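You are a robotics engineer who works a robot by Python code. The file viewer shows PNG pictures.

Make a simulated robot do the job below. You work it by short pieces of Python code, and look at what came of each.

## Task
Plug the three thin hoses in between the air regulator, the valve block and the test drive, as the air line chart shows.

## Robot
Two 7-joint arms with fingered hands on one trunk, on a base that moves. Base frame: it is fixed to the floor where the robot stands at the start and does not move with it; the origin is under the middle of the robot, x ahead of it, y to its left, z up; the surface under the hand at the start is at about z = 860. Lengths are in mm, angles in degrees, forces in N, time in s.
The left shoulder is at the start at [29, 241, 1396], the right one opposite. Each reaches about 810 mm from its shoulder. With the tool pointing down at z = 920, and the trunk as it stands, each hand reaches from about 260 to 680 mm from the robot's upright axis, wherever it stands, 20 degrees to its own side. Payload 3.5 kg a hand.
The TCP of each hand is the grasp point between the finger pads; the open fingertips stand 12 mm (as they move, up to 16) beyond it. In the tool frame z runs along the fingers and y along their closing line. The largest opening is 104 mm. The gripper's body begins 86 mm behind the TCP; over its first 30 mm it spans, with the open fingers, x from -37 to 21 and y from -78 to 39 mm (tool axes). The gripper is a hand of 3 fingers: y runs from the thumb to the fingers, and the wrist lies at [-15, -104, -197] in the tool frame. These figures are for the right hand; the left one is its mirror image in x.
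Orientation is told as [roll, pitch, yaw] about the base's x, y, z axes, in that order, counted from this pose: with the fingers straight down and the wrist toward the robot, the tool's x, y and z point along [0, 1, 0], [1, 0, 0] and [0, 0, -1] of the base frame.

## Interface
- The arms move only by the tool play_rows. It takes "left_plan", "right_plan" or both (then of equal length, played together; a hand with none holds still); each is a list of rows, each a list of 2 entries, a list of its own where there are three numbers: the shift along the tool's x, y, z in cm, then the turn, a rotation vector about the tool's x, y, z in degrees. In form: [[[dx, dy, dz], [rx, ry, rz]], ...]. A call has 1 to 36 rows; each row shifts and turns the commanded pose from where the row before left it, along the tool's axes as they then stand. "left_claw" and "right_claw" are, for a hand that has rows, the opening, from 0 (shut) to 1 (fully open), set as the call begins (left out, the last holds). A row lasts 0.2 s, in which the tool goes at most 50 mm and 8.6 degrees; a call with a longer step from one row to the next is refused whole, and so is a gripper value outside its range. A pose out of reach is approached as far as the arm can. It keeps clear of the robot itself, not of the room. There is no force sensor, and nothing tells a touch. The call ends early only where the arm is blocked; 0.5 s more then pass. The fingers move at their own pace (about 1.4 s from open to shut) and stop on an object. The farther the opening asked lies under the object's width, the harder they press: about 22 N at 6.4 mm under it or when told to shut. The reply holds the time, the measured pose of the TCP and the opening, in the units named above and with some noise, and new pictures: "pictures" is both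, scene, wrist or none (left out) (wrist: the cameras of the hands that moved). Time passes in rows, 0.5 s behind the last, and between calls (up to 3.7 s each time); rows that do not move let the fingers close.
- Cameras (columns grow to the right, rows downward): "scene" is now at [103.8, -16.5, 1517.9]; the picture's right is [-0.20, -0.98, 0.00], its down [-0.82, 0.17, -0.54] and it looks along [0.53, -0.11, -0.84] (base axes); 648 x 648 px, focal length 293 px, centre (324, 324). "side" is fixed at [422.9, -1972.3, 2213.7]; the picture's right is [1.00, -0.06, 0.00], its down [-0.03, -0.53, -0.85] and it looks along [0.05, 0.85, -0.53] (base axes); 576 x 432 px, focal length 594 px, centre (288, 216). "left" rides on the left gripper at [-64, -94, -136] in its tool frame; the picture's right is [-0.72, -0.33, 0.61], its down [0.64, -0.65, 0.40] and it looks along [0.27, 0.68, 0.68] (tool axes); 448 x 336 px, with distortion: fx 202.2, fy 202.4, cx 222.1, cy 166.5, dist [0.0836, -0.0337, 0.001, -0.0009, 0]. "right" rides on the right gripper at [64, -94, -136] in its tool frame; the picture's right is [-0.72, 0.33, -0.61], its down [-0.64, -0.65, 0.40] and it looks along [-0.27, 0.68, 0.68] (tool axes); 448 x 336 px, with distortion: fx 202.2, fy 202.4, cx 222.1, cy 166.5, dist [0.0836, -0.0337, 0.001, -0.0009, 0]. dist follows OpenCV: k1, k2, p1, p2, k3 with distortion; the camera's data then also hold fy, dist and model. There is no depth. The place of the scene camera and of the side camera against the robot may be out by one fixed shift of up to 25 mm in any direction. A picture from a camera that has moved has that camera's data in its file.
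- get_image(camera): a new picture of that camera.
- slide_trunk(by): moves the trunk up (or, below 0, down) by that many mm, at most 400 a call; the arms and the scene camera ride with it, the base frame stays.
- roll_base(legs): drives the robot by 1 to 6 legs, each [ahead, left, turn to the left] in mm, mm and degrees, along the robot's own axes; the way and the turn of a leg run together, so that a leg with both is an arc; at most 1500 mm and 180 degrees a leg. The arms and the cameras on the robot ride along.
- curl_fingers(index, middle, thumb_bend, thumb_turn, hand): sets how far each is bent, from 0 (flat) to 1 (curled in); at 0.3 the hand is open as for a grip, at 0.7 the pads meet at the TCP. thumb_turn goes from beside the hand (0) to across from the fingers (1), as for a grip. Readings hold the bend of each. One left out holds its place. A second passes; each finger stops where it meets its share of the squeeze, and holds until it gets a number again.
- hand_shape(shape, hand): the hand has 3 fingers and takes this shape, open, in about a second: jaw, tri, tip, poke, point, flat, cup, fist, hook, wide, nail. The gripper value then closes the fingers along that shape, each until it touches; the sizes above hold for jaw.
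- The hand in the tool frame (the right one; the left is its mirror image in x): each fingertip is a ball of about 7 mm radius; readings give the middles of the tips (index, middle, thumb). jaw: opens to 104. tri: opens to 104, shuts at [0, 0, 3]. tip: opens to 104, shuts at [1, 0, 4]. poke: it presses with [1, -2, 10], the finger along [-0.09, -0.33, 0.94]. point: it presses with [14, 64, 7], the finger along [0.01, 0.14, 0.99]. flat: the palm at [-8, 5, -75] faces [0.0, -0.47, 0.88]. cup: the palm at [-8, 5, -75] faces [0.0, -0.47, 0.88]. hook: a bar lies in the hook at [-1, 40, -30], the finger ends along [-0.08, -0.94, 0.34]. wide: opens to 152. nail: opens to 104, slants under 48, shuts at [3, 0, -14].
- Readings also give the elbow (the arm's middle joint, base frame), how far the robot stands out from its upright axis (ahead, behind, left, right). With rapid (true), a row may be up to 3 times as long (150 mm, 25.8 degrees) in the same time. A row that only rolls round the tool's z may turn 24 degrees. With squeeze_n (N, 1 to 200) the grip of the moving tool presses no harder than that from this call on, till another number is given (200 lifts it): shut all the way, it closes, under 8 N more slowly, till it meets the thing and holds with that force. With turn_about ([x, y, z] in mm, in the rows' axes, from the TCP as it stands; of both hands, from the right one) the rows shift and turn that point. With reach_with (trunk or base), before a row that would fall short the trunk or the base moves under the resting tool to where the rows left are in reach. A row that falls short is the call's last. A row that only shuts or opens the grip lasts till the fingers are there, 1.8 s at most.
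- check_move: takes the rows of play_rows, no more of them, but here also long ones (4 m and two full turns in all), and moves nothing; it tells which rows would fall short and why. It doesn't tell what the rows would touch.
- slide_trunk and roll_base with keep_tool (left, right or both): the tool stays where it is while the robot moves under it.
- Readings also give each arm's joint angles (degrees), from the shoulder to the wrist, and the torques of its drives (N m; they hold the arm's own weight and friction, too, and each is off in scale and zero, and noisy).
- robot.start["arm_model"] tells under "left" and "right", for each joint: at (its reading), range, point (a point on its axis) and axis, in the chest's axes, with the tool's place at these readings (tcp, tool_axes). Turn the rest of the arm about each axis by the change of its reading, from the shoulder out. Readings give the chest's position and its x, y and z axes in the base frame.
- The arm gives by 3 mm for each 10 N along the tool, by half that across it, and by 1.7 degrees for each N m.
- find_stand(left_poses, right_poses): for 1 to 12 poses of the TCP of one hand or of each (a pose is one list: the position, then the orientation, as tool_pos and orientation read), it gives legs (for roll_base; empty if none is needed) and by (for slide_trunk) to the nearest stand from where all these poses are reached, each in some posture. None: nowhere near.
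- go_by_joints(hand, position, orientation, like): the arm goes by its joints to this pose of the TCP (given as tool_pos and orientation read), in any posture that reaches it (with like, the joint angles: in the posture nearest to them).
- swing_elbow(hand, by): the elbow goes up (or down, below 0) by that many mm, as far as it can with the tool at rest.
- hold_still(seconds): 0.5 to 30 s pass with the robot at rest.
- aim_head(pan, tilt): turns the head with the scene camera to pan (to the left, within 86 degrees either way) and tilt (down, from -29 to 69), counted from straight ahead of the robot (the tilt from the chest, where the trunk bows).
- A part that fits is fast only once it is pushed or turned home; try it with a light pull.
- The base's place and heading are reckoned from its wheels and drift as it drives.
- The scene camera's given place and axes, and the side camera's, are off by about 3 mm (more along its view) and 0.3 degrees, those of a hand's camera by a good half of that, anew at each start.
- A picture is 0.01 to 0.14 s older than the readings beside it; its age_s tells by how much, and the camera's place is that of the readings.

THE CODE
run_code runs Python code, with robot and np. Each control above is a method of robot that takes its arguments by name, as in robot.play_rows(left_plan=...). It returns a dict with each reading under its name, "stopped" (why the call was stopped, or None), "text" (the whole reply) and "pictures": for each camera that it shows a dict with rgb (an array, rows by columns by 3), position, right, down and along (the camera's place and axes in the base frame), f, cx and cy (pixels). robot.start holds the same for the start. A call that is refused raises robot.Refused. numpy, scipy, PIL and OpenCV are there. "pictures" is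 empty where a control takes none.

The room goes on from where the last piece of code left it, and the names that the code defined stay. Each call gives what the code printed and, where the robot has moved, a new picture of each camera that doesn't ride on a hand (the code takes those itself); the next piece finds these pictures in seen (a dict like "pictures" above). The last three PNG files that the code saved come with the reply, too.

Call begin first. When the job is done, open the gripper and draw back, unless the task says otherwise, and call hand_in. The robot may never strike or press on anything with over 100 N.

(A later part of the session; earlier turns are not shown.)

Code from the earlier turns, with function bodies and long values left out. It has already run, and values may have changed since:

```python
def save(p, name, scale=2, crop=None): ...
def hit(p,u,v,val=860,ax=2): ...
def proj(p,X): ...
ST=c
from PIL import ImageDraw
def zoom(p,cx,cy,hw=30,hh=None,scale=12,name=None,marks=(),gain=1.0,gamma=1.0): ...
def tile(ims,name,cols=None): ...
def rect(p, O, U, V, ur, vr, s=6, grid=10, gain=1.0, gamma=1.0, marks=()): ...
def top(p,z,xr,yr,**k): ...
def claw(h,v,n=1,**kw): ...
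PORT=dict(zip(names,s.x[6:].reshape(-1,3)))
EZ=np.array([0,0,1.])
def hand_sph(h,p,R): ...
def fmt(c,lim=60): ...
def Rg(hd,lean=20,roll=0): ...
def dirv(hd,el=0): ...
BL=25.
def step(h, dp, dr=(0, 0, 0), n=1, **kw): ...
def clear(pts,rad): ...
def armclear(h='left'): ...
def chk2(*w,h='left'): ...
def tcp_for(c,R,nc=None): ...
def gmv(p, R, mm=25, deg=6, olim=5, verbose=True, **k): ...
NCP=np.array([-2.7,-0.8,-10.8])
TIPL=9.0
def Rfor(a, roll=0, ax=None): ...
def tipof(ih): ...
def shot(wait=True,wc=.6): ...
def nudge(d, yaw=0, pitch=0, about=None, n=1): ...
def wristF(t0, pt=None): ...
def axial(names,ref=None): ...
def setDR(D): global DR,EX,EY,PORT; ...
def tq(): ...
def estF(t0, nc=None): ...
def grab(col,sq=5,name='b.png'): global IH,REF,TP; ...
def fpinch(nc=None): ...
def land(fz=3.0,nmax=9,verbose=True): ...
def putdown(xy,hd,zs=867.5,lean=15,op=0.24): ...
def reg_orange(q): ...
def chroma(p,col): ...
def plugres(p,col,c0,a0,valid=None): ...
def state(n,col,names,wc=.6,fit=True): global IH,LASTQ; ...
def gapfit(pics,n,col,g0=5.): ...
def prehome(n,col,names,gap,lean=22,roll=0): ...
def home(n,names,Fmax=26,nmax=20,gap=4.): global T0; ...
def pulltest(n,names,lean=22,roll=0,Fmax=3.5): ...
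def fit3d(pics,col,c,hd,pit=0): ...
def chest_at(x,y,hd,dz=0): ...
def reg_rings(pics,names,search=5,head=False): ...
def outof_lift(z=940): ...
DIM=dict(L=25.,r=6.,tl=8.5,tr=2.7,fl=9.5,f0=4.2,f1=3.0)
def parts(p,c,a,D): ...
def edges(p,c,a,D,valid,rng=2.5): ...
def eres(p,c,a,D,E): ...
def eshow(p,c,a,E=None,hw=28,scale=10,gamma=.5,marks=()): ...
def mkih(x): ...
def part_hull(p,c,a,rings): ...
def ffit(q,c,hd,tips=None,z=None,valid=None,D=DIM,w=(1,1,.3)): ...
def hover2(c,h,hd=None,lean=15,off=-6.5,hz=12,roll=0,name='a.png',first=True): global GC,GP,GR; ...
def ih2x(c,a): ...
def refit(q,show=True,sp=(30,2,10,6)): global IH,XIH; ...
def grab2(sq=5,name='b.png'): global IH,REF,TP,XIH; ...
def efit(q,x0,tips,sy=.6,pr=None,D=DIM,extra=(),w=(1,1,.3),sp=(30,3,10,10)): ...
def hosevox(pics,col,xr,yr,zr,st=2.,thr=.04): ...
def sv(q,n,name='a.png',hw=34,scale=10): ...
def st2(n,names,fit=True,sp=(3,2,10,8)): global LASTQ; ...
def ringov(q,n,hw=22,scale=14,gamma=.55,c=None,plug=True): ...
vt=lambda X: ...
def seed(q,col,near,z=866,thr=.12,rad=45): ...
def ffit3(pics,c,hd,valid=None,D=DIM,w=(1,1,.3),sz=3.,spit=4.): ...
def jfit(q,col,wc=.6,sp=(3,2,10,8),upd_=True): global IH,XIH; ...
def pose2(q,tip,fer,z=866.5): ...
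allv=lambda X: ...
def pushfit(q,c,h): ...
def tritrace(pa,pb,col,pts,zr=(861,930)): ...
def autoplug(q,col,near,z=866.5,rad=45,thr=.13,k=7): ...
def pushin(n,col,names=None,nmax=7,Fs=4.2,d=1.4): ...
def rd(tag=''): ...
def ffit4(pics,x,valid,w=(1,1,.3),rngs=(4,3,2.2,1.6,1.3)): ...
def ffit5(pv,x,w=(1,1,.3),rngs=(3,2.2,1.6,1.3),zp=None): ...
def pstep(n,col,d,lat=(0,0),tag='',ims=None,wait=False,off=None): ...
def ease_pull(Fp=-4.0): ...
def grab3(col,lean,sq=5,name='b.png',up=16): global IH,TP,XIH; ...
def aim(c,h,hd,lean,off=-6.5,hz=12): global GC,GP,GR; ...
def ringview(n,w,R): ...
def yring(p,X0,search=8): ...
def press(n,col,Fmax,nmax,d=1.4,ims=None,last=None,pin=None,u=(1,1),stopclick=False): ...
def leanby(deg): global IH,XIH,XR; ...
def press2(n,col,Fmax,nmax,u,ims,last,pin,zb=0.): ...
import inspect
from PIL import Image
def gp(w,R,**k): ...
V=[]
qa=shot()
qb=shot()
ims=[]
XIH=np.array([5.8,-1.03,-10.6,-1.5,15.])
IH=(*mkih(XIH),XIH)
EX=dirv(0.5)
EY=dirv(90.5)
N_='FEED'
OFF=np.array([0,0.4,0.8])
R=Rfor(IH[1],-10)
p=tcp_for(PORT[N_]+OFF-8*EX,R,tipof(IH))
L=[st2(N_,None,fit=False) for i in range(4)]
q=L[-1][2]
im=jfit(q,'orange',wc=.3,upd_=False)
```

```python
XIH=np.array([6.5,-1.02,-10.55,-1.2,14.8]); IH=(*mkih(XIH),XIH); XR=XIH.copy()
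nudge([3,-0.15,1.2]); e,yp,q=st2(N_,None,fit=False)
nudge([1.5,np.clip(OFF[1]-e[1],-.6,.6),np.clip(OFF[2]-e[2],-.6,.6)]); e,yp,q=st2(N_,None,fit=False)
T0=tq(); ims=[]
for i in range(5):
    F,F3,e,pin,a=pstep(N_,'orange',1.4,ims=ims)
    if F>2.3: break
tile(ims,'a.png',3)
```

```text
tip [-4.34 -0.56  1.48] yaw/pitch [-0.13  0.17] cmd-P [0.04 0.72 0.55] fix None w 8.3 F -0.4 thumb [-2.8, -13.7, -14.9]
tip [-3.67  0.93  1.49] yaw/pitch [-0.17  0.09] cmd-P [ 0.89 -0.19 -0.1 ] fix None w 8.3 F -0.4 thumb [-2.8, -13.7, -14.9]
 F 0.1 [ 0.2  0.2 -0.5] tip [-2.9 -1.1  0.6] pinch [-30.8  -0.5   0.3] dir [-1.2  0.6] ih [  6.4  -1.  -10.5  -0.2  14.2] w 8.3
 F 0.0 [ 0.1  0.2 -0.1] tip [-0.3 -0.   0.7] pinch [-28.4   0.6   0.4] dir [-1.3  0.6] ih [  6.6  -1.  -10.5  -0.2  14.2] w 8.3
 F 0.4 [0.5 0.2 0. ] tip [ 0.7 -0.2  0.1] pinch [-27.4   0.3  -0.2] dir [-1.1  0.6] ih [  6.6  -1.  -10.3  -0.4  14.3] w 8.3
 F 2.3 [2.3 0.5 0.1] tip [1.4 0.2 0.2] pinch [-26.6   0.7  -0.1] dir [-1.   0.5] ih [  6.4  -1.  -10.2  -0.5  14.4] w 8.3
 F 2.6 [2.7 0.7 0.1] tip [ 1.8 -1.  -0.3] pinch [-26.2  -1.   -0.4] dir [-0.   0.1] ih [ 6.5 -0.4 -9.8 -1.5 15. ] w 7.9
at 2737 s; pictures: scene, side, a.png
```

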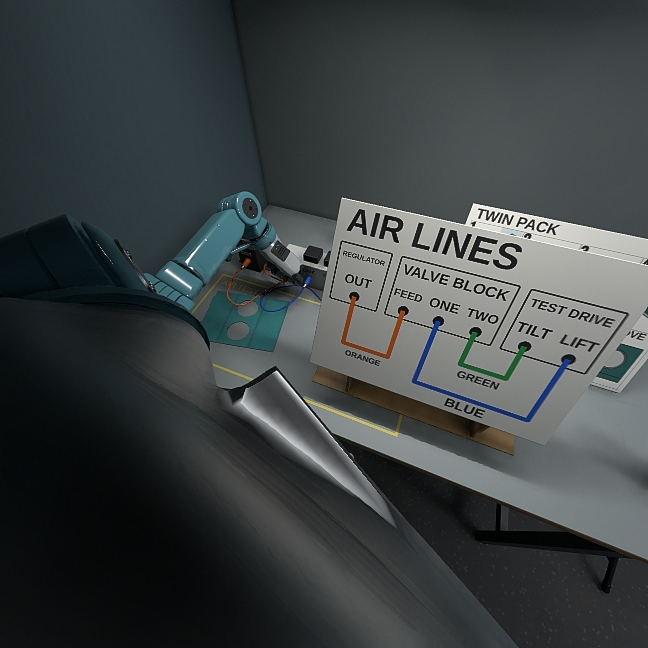

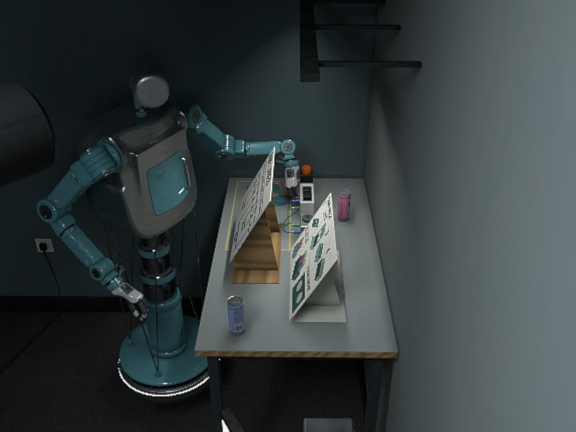

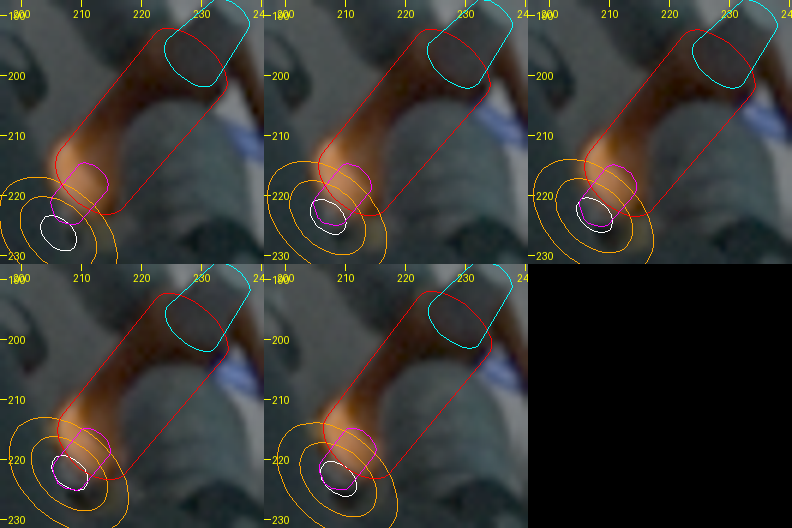

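```python
Qs=[shot() for i in range(4)]
avg=dict(Qs[-1]); avg['rgb']=np.mean([x['rgb'].astype(float) for x in Qs],0)
def zz(p,cx,cy,hw,scale,lo,hi,gm=.7):
    A=np.clip((p['rgb'].astype(float)-lo)/(hi-lo),0,1)**gm*255
    return zoom({'rgb':A},cx,cy,hw,scale=scale)
tile([zz(avg,211,220,16,20,10,130),ringov(Qs[-1],N_,hw=16,scale=20,gamma=.45)],'a.png')
print(estF(T0),wristF(T0),fpinch()-PORT[N_])
```

```text
[2.85 0.47 0.29] 2.7874011015686126 [-26.16  -0.24   1.45]
at 2739 s; pictures: scene, side, a.png
```

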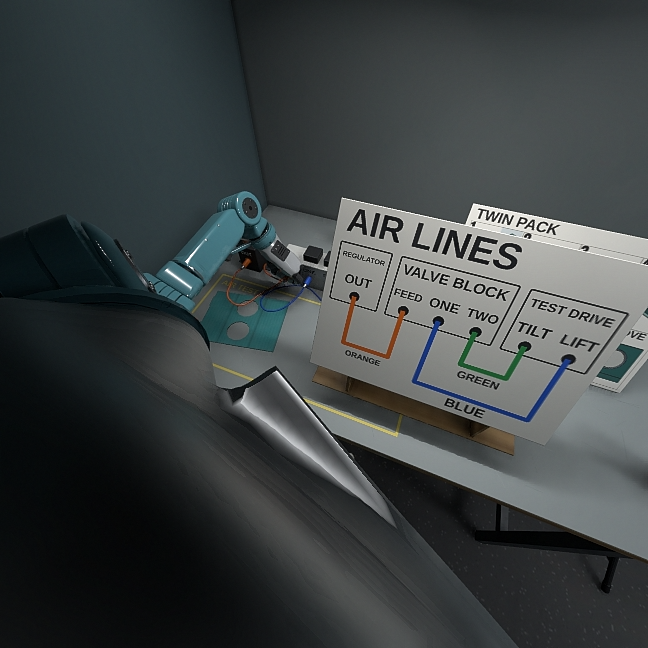

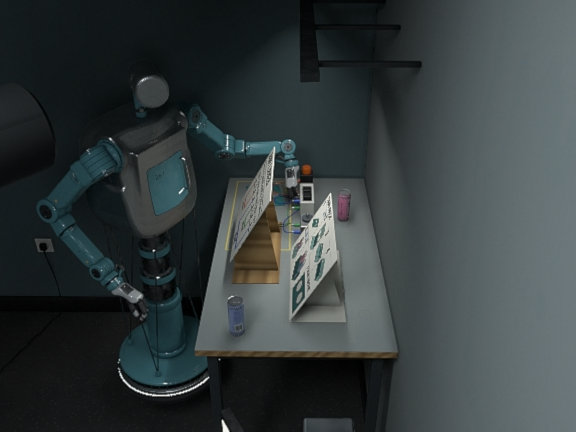

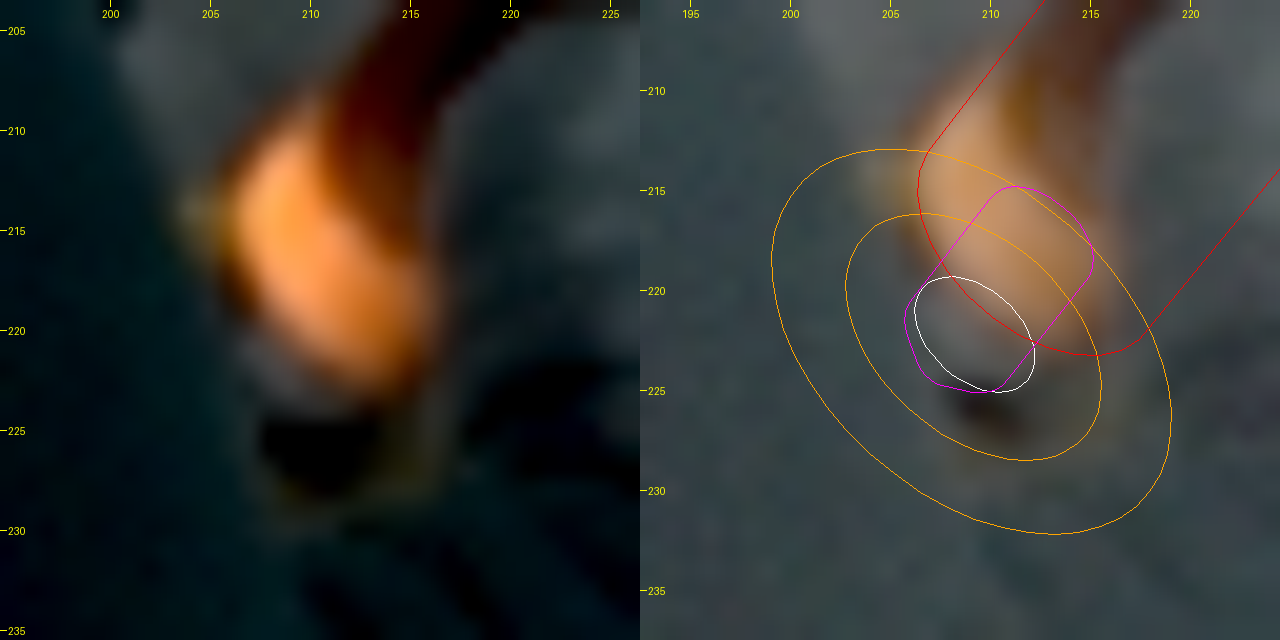

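```python
q=Qs[-1]; X0=PORT[N_]; u0=np.array(proj(q,X0))
J=np.array([np.array(proj(q,X0+d))-u0 for d in (EX,EY,EZ)]).T; print(u0,J)
print('lat for (0.7,2.6)px',np.linalg.solve(J[:,1:],[0.7,2.6]))
print([np.round(proj(x,X0),1) for x in Qs])
ims2=[]
for d in (-1.5,-1.5,-1.0):
    nudge([d,0,0]); Qs=[shot() for i in range(2)]; avg=dict(Qs[-1]); avg['rgb']=np.mean([x['rgb'].astype(float) for x in Qs],0)
    im=zz(avg,211,220,14,18,10,130); dd=ImageDraw.Draw(im); m=np.mean([proj(x,X0) for x in Qs],0); X_,Y_=(m[0]-197+.5)*18,(m[1]-206+.5)*18; dd.ellipse([X_-4,Y_-4,X_+4,Y_+4],fill='cyan'); ims2.append(im)
    print(round(wristF(T0),1),(fpinch()-X0).round(1),m)
TP=ST['left_fingertips']; im=jfit(Qs[-1],'orange',wc=.3,upd_=False)
tile(ims2+[im],'a.png',4)
```

```text
[209.26 222.2 ] [[-0.58  0.5  -0.87]
 [ 0.73  0.96  0.1 ]]
lat for (0.7,2.6)px [2.63 0.71]
[array([209.2, 222.2]), array([209.3, 222.2]), array([209.3, 222.2]), array([209.3, 222.2])]
1.2 [-26.4  -0.3   1.4] [208.98 222.59]
-0.2 [-27.6   0.3   0.2] [207.24 223.19]
0.0 [-28.8   0.7   1.5] [207.17 223.62]
  in hand [ 5.72 -0.92 -9.52  0.35 13.82] y0 -0.9
at 2744 s; pictures: scene, side
```

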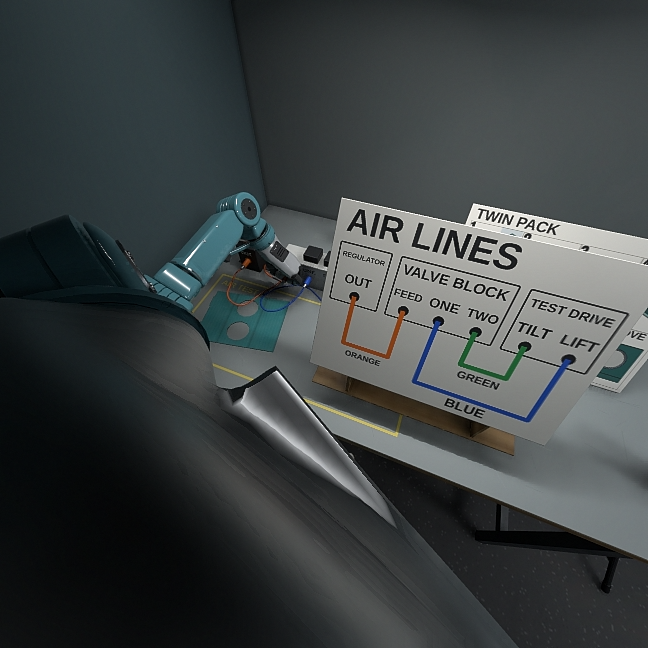

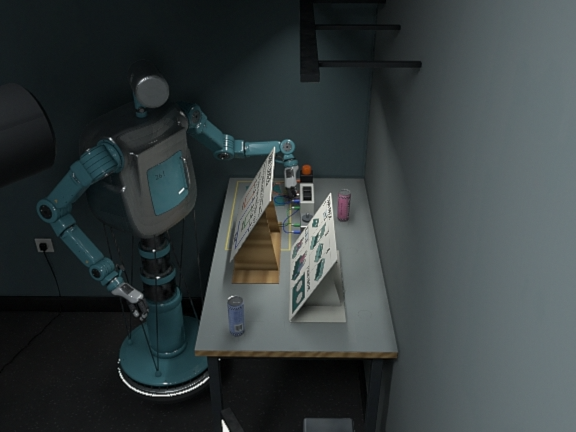

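View /a.png

```text
The path /a.png does not exist. Please provide a valid path.
```

```python
tile(ims2+[im],'a.png',2)
```

```text
at 2744 s; pictures: a.png
```

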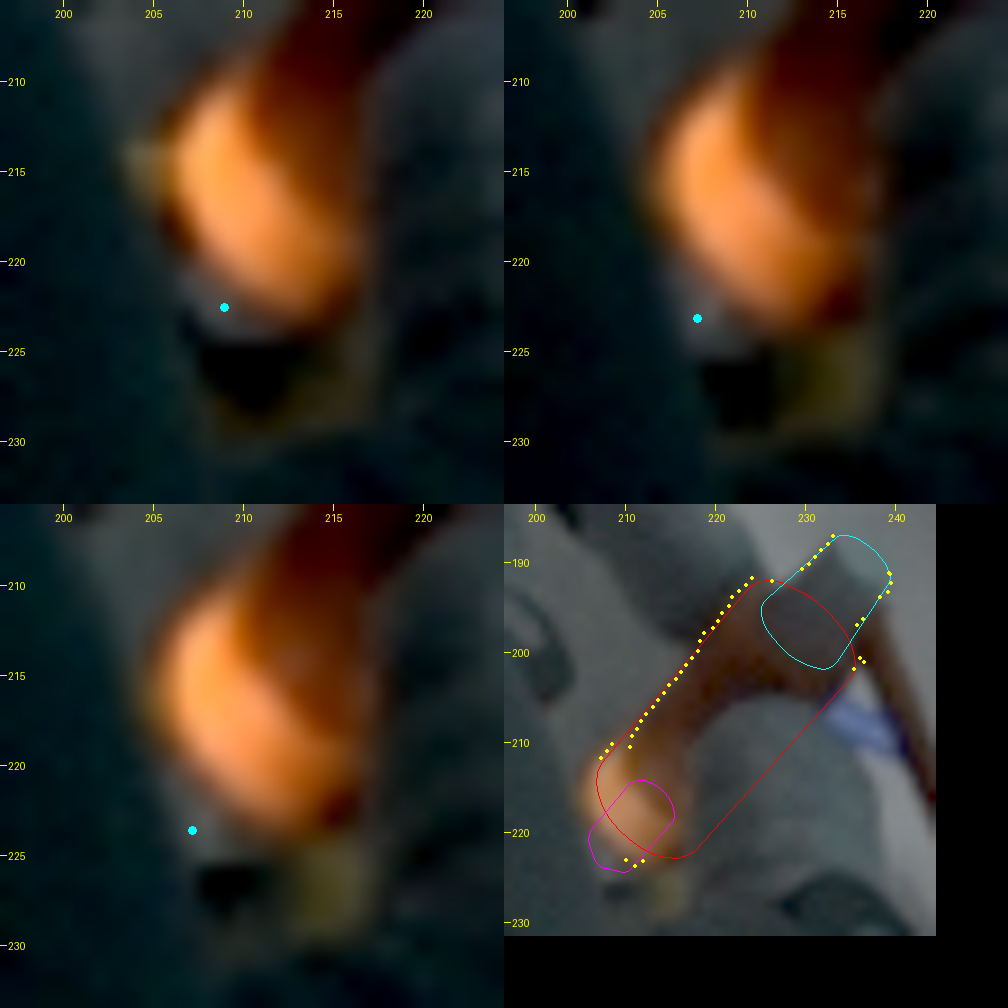

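```python
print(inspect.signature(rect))
nudge([-8,0,0],n=3)
t=top(V[2],861,(440,570),(330,480))
t=t if isinstance(t,Image.Image) else Image.fromarray(t)
print(t.size); t.save('a.png')
for u,v in [(1085,290),(1100,315),(1135,337),(1185,346),(1240,330),(1280,285),(1156,260)]: print((u,v),hit(V[2],(u-672)/1.5,v/1.5,862).round())
```

```text
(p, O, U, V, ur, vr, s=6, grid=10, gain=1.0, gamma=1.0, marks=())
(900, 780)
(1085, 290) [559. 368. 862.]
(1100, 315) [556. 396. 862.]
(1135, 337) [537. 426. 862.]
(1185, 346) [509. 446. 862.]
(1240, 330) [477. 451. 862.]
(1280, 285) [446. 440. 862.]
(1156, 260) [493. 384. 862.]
at 2745 s; pictures: scene, side, a.png
```

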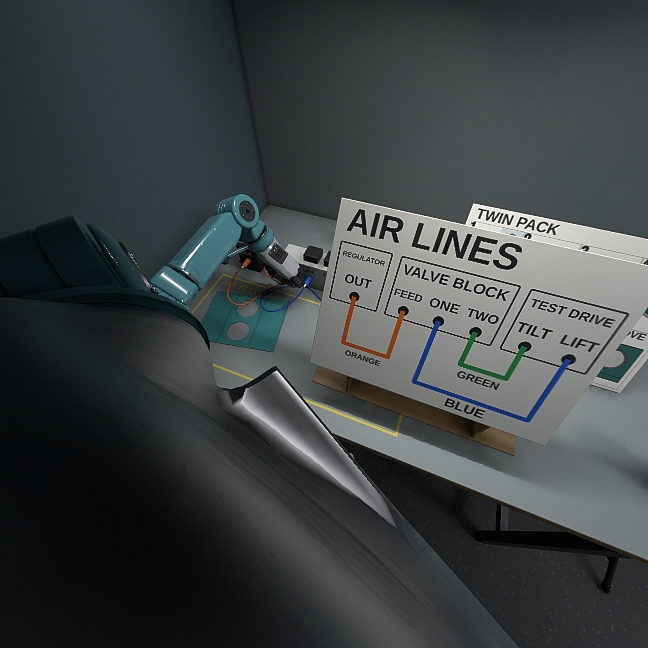

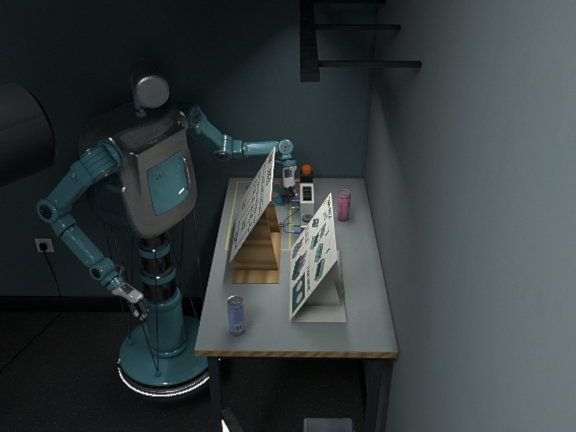

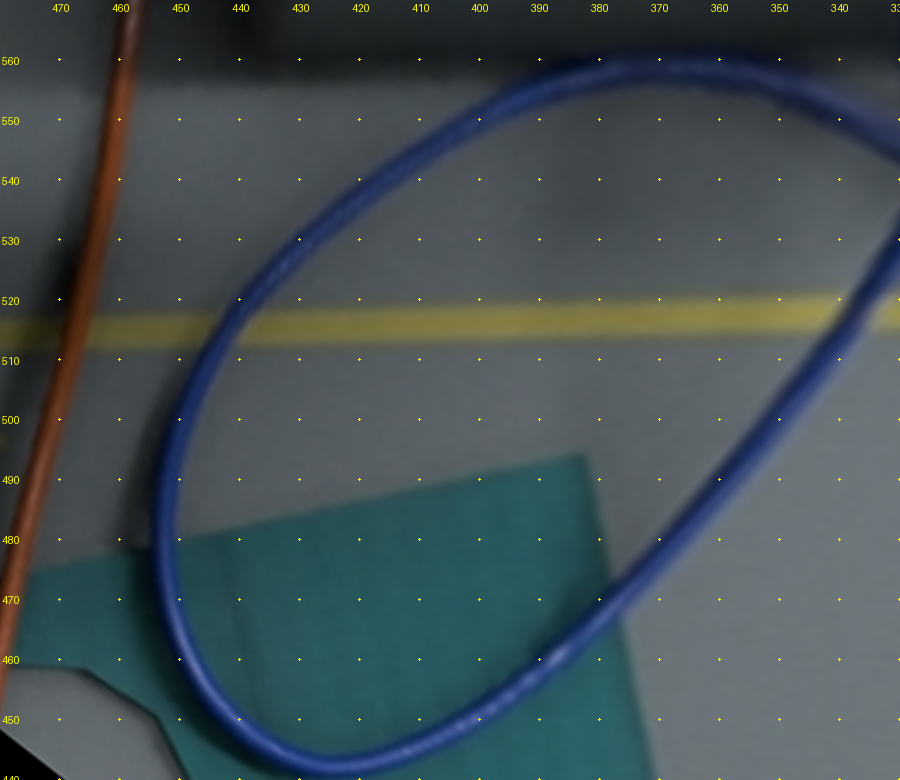

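```python
R=Rg(-12,16.5,0); g=np.array([512,412,867.])
gp((512,411,893),Rg(-6,16,-4),mm=5,verbose=False)
gp(g+[0,0,8],R,mm=5)
q0=shot(); TP=q0['tips']; i0=jfit(q0,'orange',wc=.3,upd_=False)
step('left',[0,0,-3]); t0=tq()
for i in range(10):
    step('left',[0,0,-1]); F=estF(t0); p=fpinch(); print(p.round(1),F.round(1),ST['left_gripper_width'])
    if F[2]<-1.8: break
q=shot(); TP=q['tips']; i1=jfit(q,'orange',wc=.3,upd_=False)
tile([i0,i1],'a.png'); save(q,'b.png',2)
```

```text
at [516.6, 409.9, 865.3] [16.6, -0.1, -102.0] q [5.1, 40.5, 25.4, 61.0, 75.1, -86.8, -120.9] elb [232.0, 454.9, 1108.6] arm {} hand path {'valve': 29, 'table': 23} t 2746.8
  in hand [ 5.23 -0.97 -9.62 -1.2  14.82] y0 -1.1
[510.7 412.6 870.6] [-0.  -0.1 -0.2] 8.4
[511.3 412.6 870.2] [-0.  -0.2 -0.4] 8.4
[511.9 410.9 868.6] [-0.2 -0.2 -0.4] 8.4
[512.2 411.4 867.5] [ 0.1 -0.6 -0.7] 8.4
[511.2 411.6 866.9] [-0.3 -0.5 -0.8] 8.4
[511.8 411.9 865.2] [-0.2 -0.7 -2.1] 8.5
  in hand [ 5.46 -0.99 -9.74 -1.51 15.01] y0 -1.1
at 2752 s; pictures: scene, side, a.png, b.png
```

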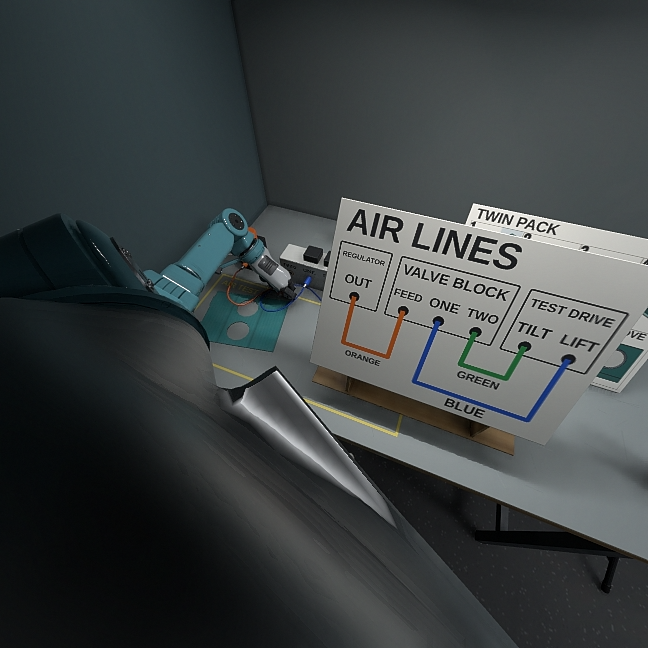

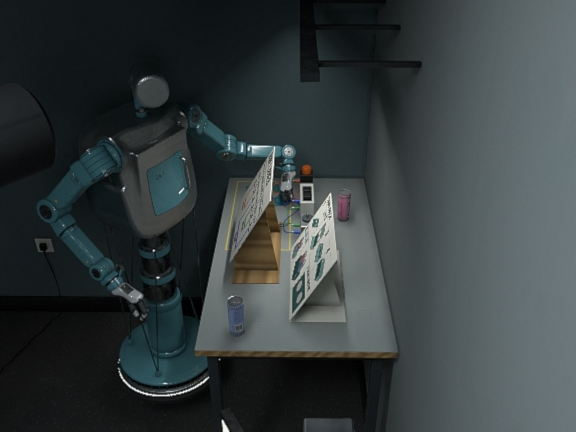

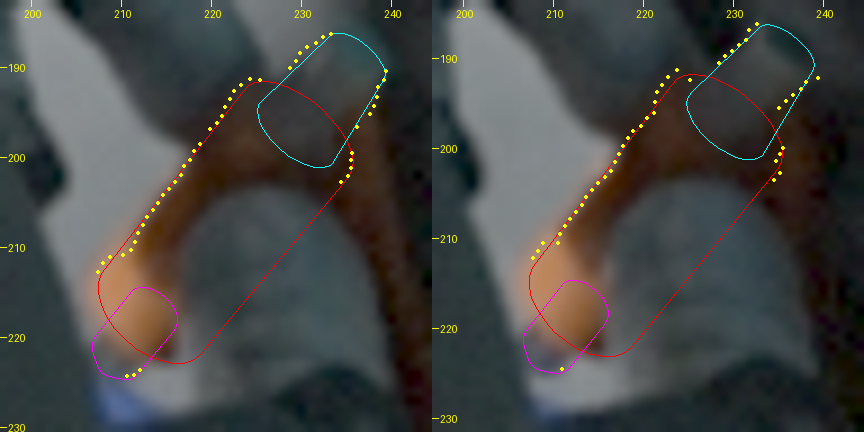

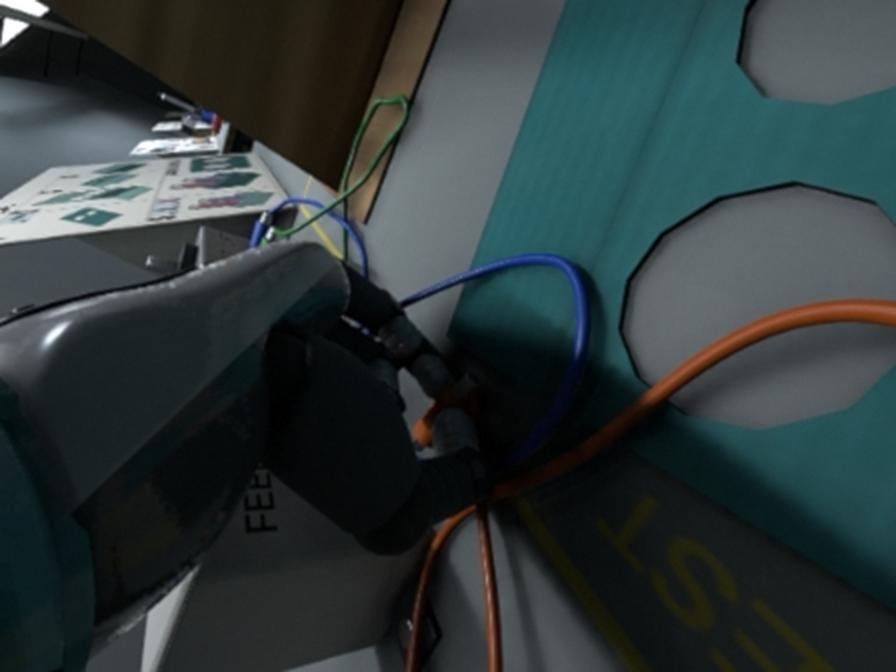

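```python
claw('left',0.0,squeeze_n=2); ims=[]
for i in range(5):
    step('left',[0,0,-1]); F=estF(t0); q=shot(wait=False,wc=0); TP=q['tips']; P_,R_=q['tool']; print((P_+R_@NCP).round(1),F.round(1),ST['left_gripper_width'],TP[0],TP[2])
    ims.append(jfit(q,'orange',wc=.3,upd_=False))
    if F[2]<-5: break
tile(ims,'a.png',3)
```

```text
[511.3 412.1 865.2] [ 0.9 -1.  -4.8] 7.6 [-3.3, 10.6, -12.5] [-3.2, -13.4, -15.8]
  in hand [ 5.6  -0.57 -9.61 -3.18 16.05] y0 -0.6
[511.2 412.7 864.9] [ 0.9 -0.9 -6.6] 7.7 [-3.3, 10.6, -12.5] [-3.2, -13.4, -15.8]
  in hand [ 6.52 -0.56 -9.74 -2.28 15.5 ] y0 -0.6
at 2753 s; pictures: scene, side, a.png
```

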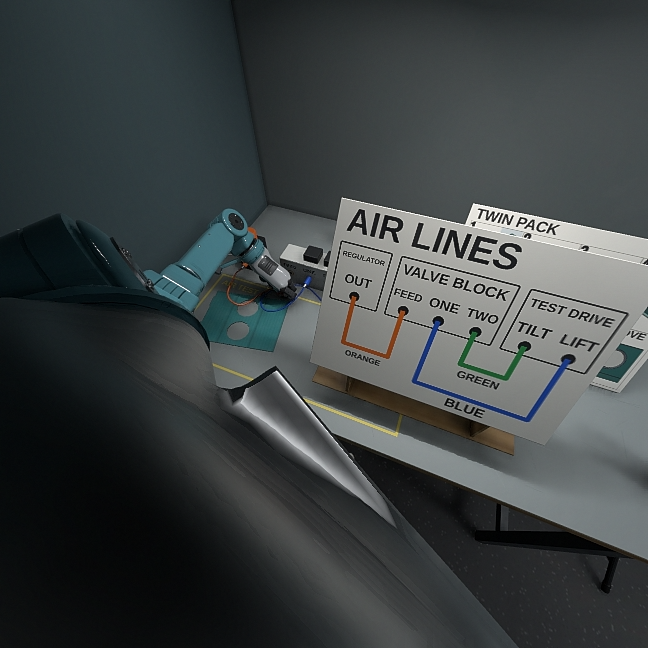

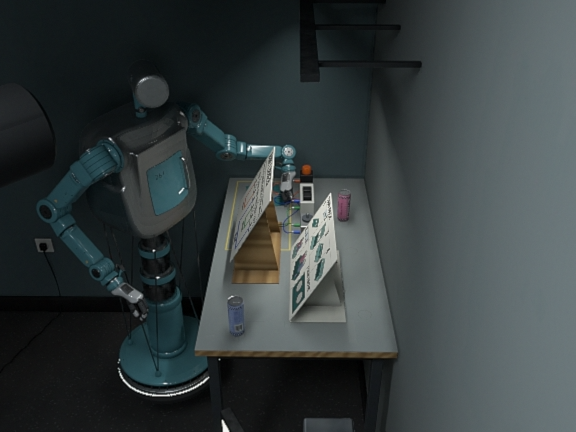

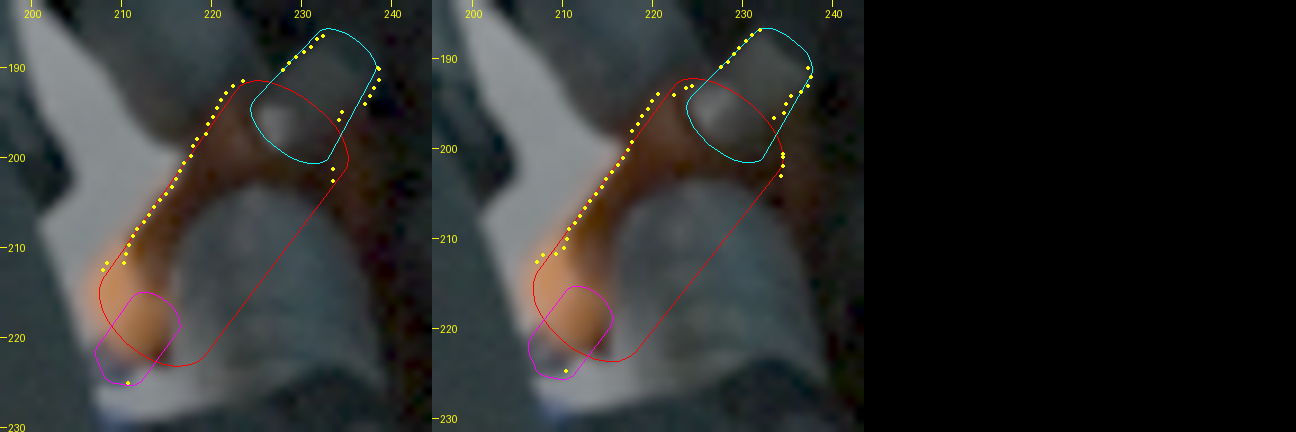

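```python
step('left',[0,0,2.5]); claw('left',0.22,squeeze_n=5); step('left',[0,0,3]); q0=shot()
step('left',[0,0,9],n=2); q=shot()
print(q['tips'])
tile([zoom(x,222,207,32,scale=9,gamma=.45) for x in (q0,q)],'a.png'); save(q,'b.png',2)
```

```text
[[-1.9, 19.5, -13.0], [8.8, -4.3, -47.5], [-2.1, -19.8, -15.1]]
at 2757 s; pictures: scene, side, a.png, b.png
```

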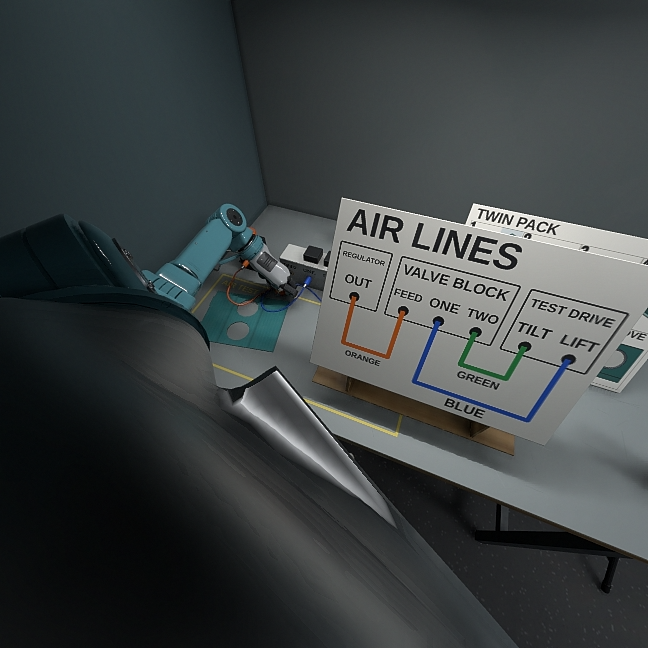

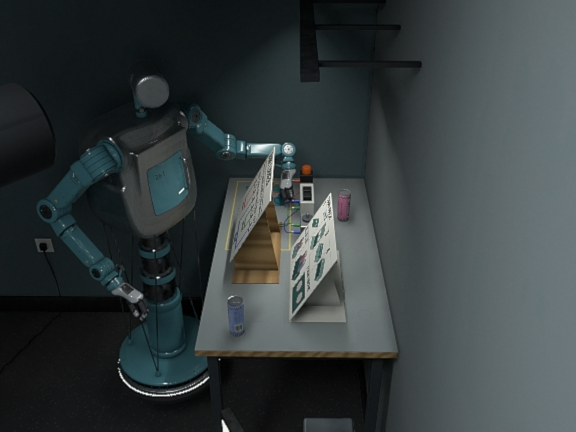

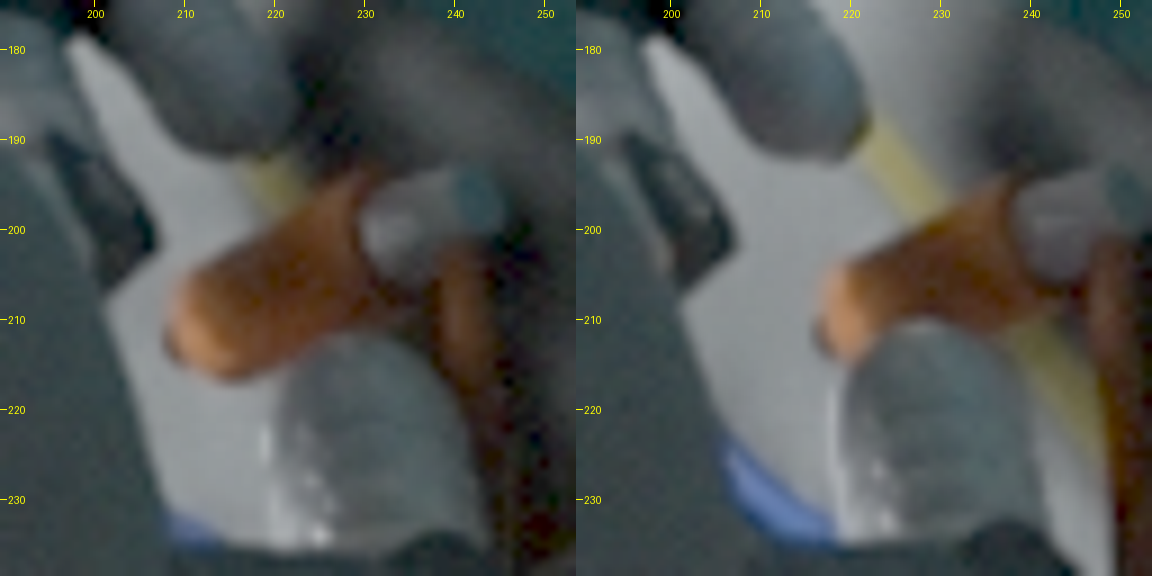

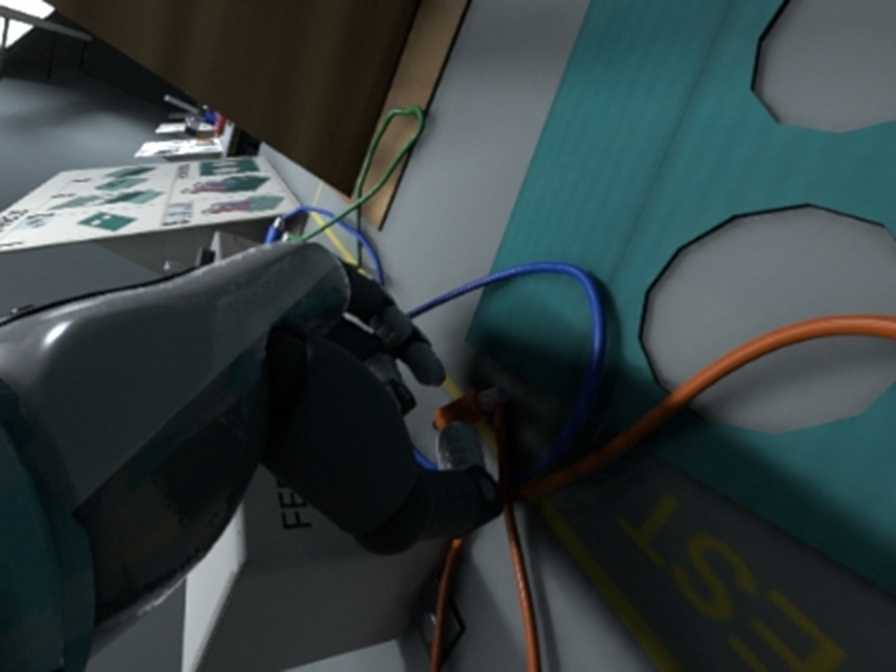

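```python
for x,tp,fe in ((q0,(208.3,212.3),(242.5,196.5)),(q,(216.5,211.5),(250.5,196.3))):
    c,h,L_=pose2(x,tp,fe,z=866); print(c,h,L_)
ims=[]
for x in (q0,q):
    c2,h2,E=ffit(x,np.r_[c[:2],866.],h); print(c2,h2); ims.append(eshow(x,c2,dirv(h2),E,hw=28,scale=10))
tile(ims,'a.png')
print(robot.start['arm_model']['left'].keys() if hasattr(robot.start['arm_model']['left'],'keys') else robot.start['arm_model']['left'])
print([j['range'] for j in robot.start['arm_model']['left']['joints']] if 'joints' in robot.start['arm_model']['left'] else '')
for hd in (-20,-28,-36):
    R=Rg(hd,16.5,0); p=tcp_for(c2-6.5*dirv(h2),R,NCP); print(hd,fmt(clear(*hand_sph('left',p,R)),60),chk2((p+[0,0,12],R),(p,R)))
```

```text
[515.13 411.07 866.  ] -35.339419409334916 46.37444852758431
[513.89 409.67 866.  ] -35.224385305841345 45.955558540126326
[515.34 411.2  866.  ] -31.356457346864488
[515.17 409.5  866.  ] -33.05482511047799
dict_keys(['at', 'range', 'point', 'axis', 'slides', 'tcp', 'tool_axes'])

-20 {'valve': 25, 'reg': 35, 'table': 14} OK
-28 {'valve': 20, 'reg': 28, 'table': 14} OK
-36 {'valve': 16, 'reg': 22, 'table': 14} OK
at 2757 s; pictures: scene, side, a.png
```

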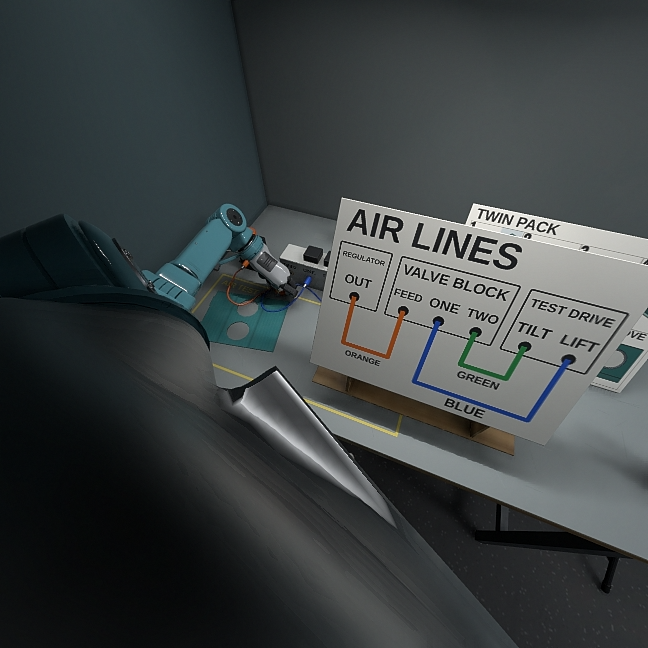

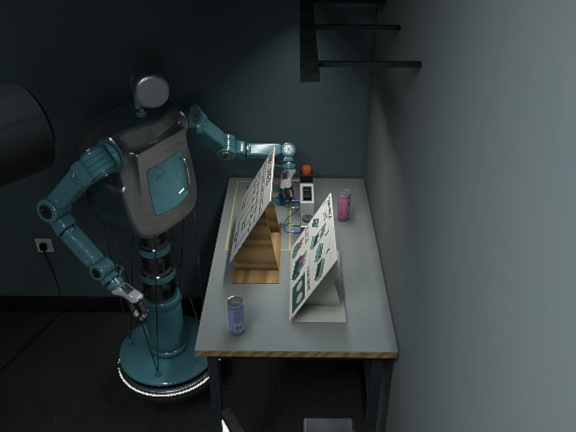

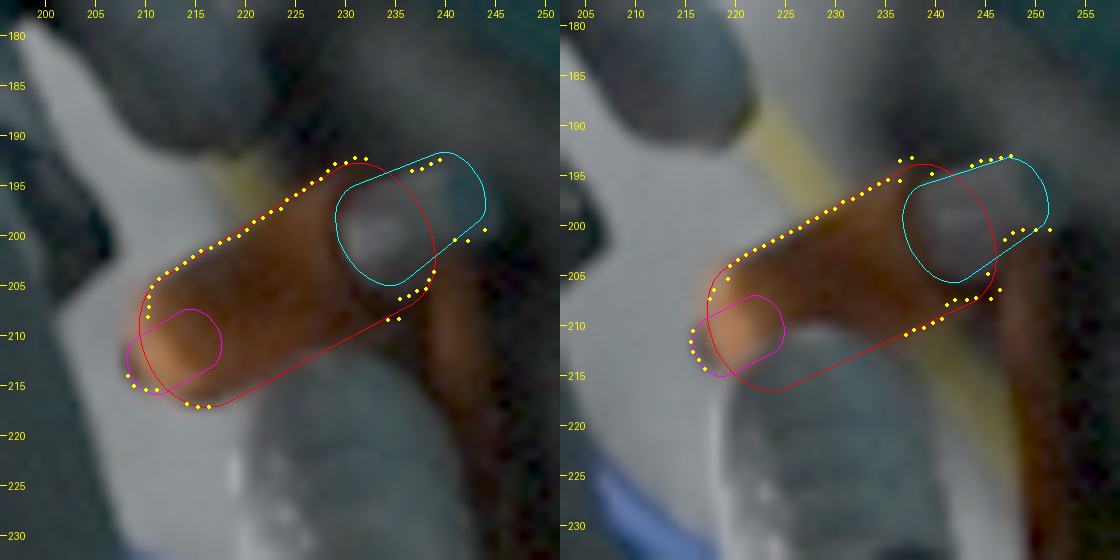

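```python
c=np.array([515.2,410.2,867.]); h=-33.
step('left',[0,0,4])
q=aim(c,h,-32.5,16.5,off=-6.5,hz=12)
c2,h2,E=ffit(q,np.r_[c[:2],866.],h); print(c2,h2,fmt(armclear(),60),ST['left_joint angles'])
tile([eshow(q,c2,dirv(h2),E,hw=32,scale=9),Image.fromarray(q['rgb']).resize((768,576),Image.LANCZOS)],'a.png')
```

```text
cmd-P [-0.06  0.05  0.52]
[514.27 409.78 866.  ] -36.76716532984816 {'reg': 46} [16.4, 45.2, 14.4, 47.3, 74.6, -96.6, -140.5]
at 2760 s; pictures: scene, side, a.png
```

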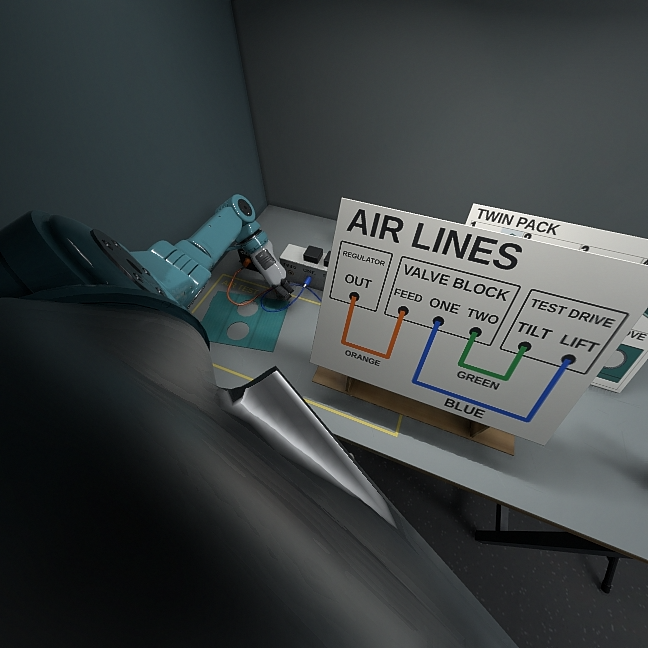

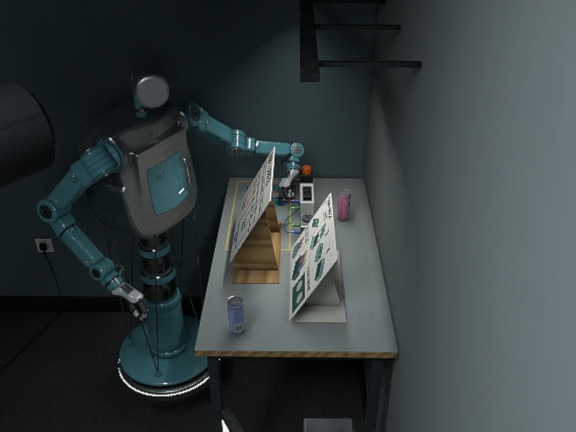

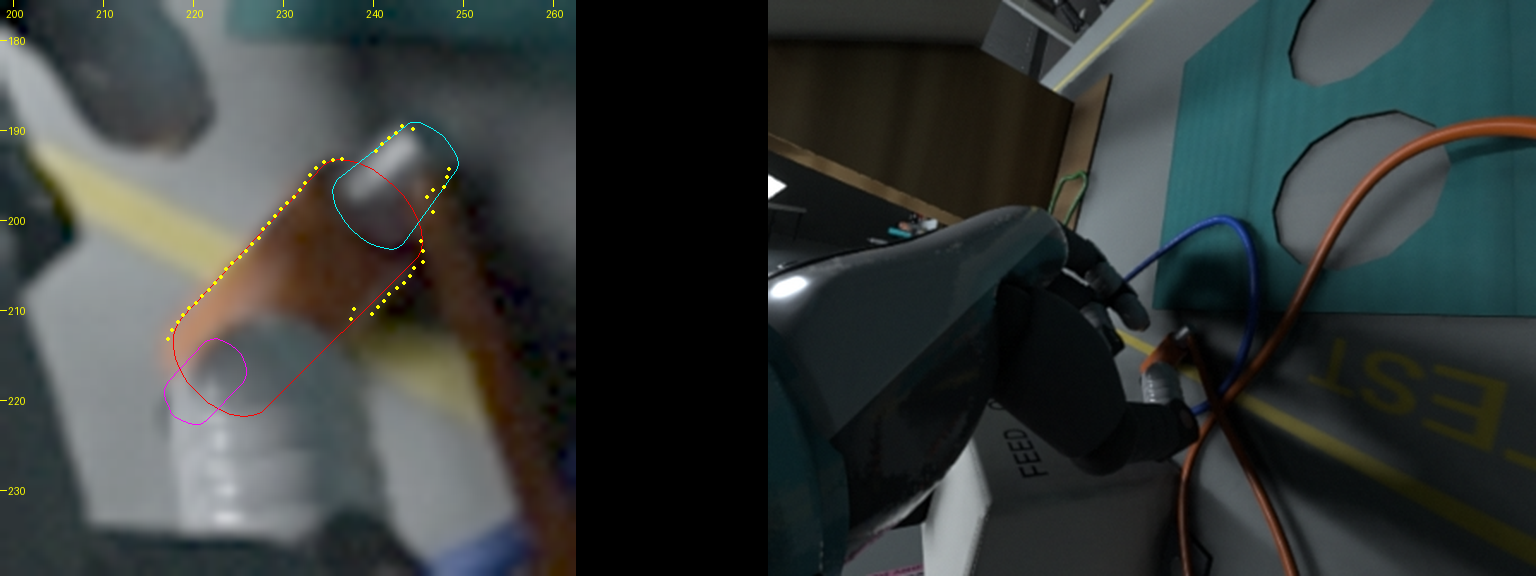

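```python
q=aim(np.array([514.6,409.8,867.]),-34.5,-34,16.5,off=-6.5,hz=10)
XR=None
ok=land(fz=4.5,nmax=11); print(ok)
if ok:
    grab3('orange',16.5); print(XIH,ST['left_fingertips'])
```

```text
cmd-P [1.03 0.38 0.84]
   dz 0.5 pinch [507.95 413.14 867.81] F [-0.07 -0.06  0.09]
   dz -0.5 pinch [508.52 413.06 865.84] F [ 0.04 -0.13 -0.13]
   dz -1.5 pinch [508.62 413.54 865.91] F [-0.23  0.2  -0.41]
   dz -2.5 pinch [508.62 413.39 865.61] F [-0.54  0.35 -1.68]
   dz -3.5 pinch [507.91 413.33 864.35] F [-0.51  2.1  -4.16]
   dz -4.5 pinch [507.79 412.83 863.65] F [-0.13  2.11 -5.91]
True
closed w 11.4 [-4.6, 11.5, -15.4] [-3.3, -13.3, -15.6]
  in hand [  6.52  -0.31 -10.41  -4.18  14.8 ] y0 -0.3
  in hand [  7.62  -0.32 -10.29  -1.88  16.67] y0 -0.3
lifted w 9.4
[  7.62  -0.32 -10.29  -1.88  16.67] [[-4.1, 11.6, -14.6], [9.5, -3.9, -54.3], [-3.0, -13.8, -14.5]]
at 2768 s; pictures: scene, side, a.png, b.png
```

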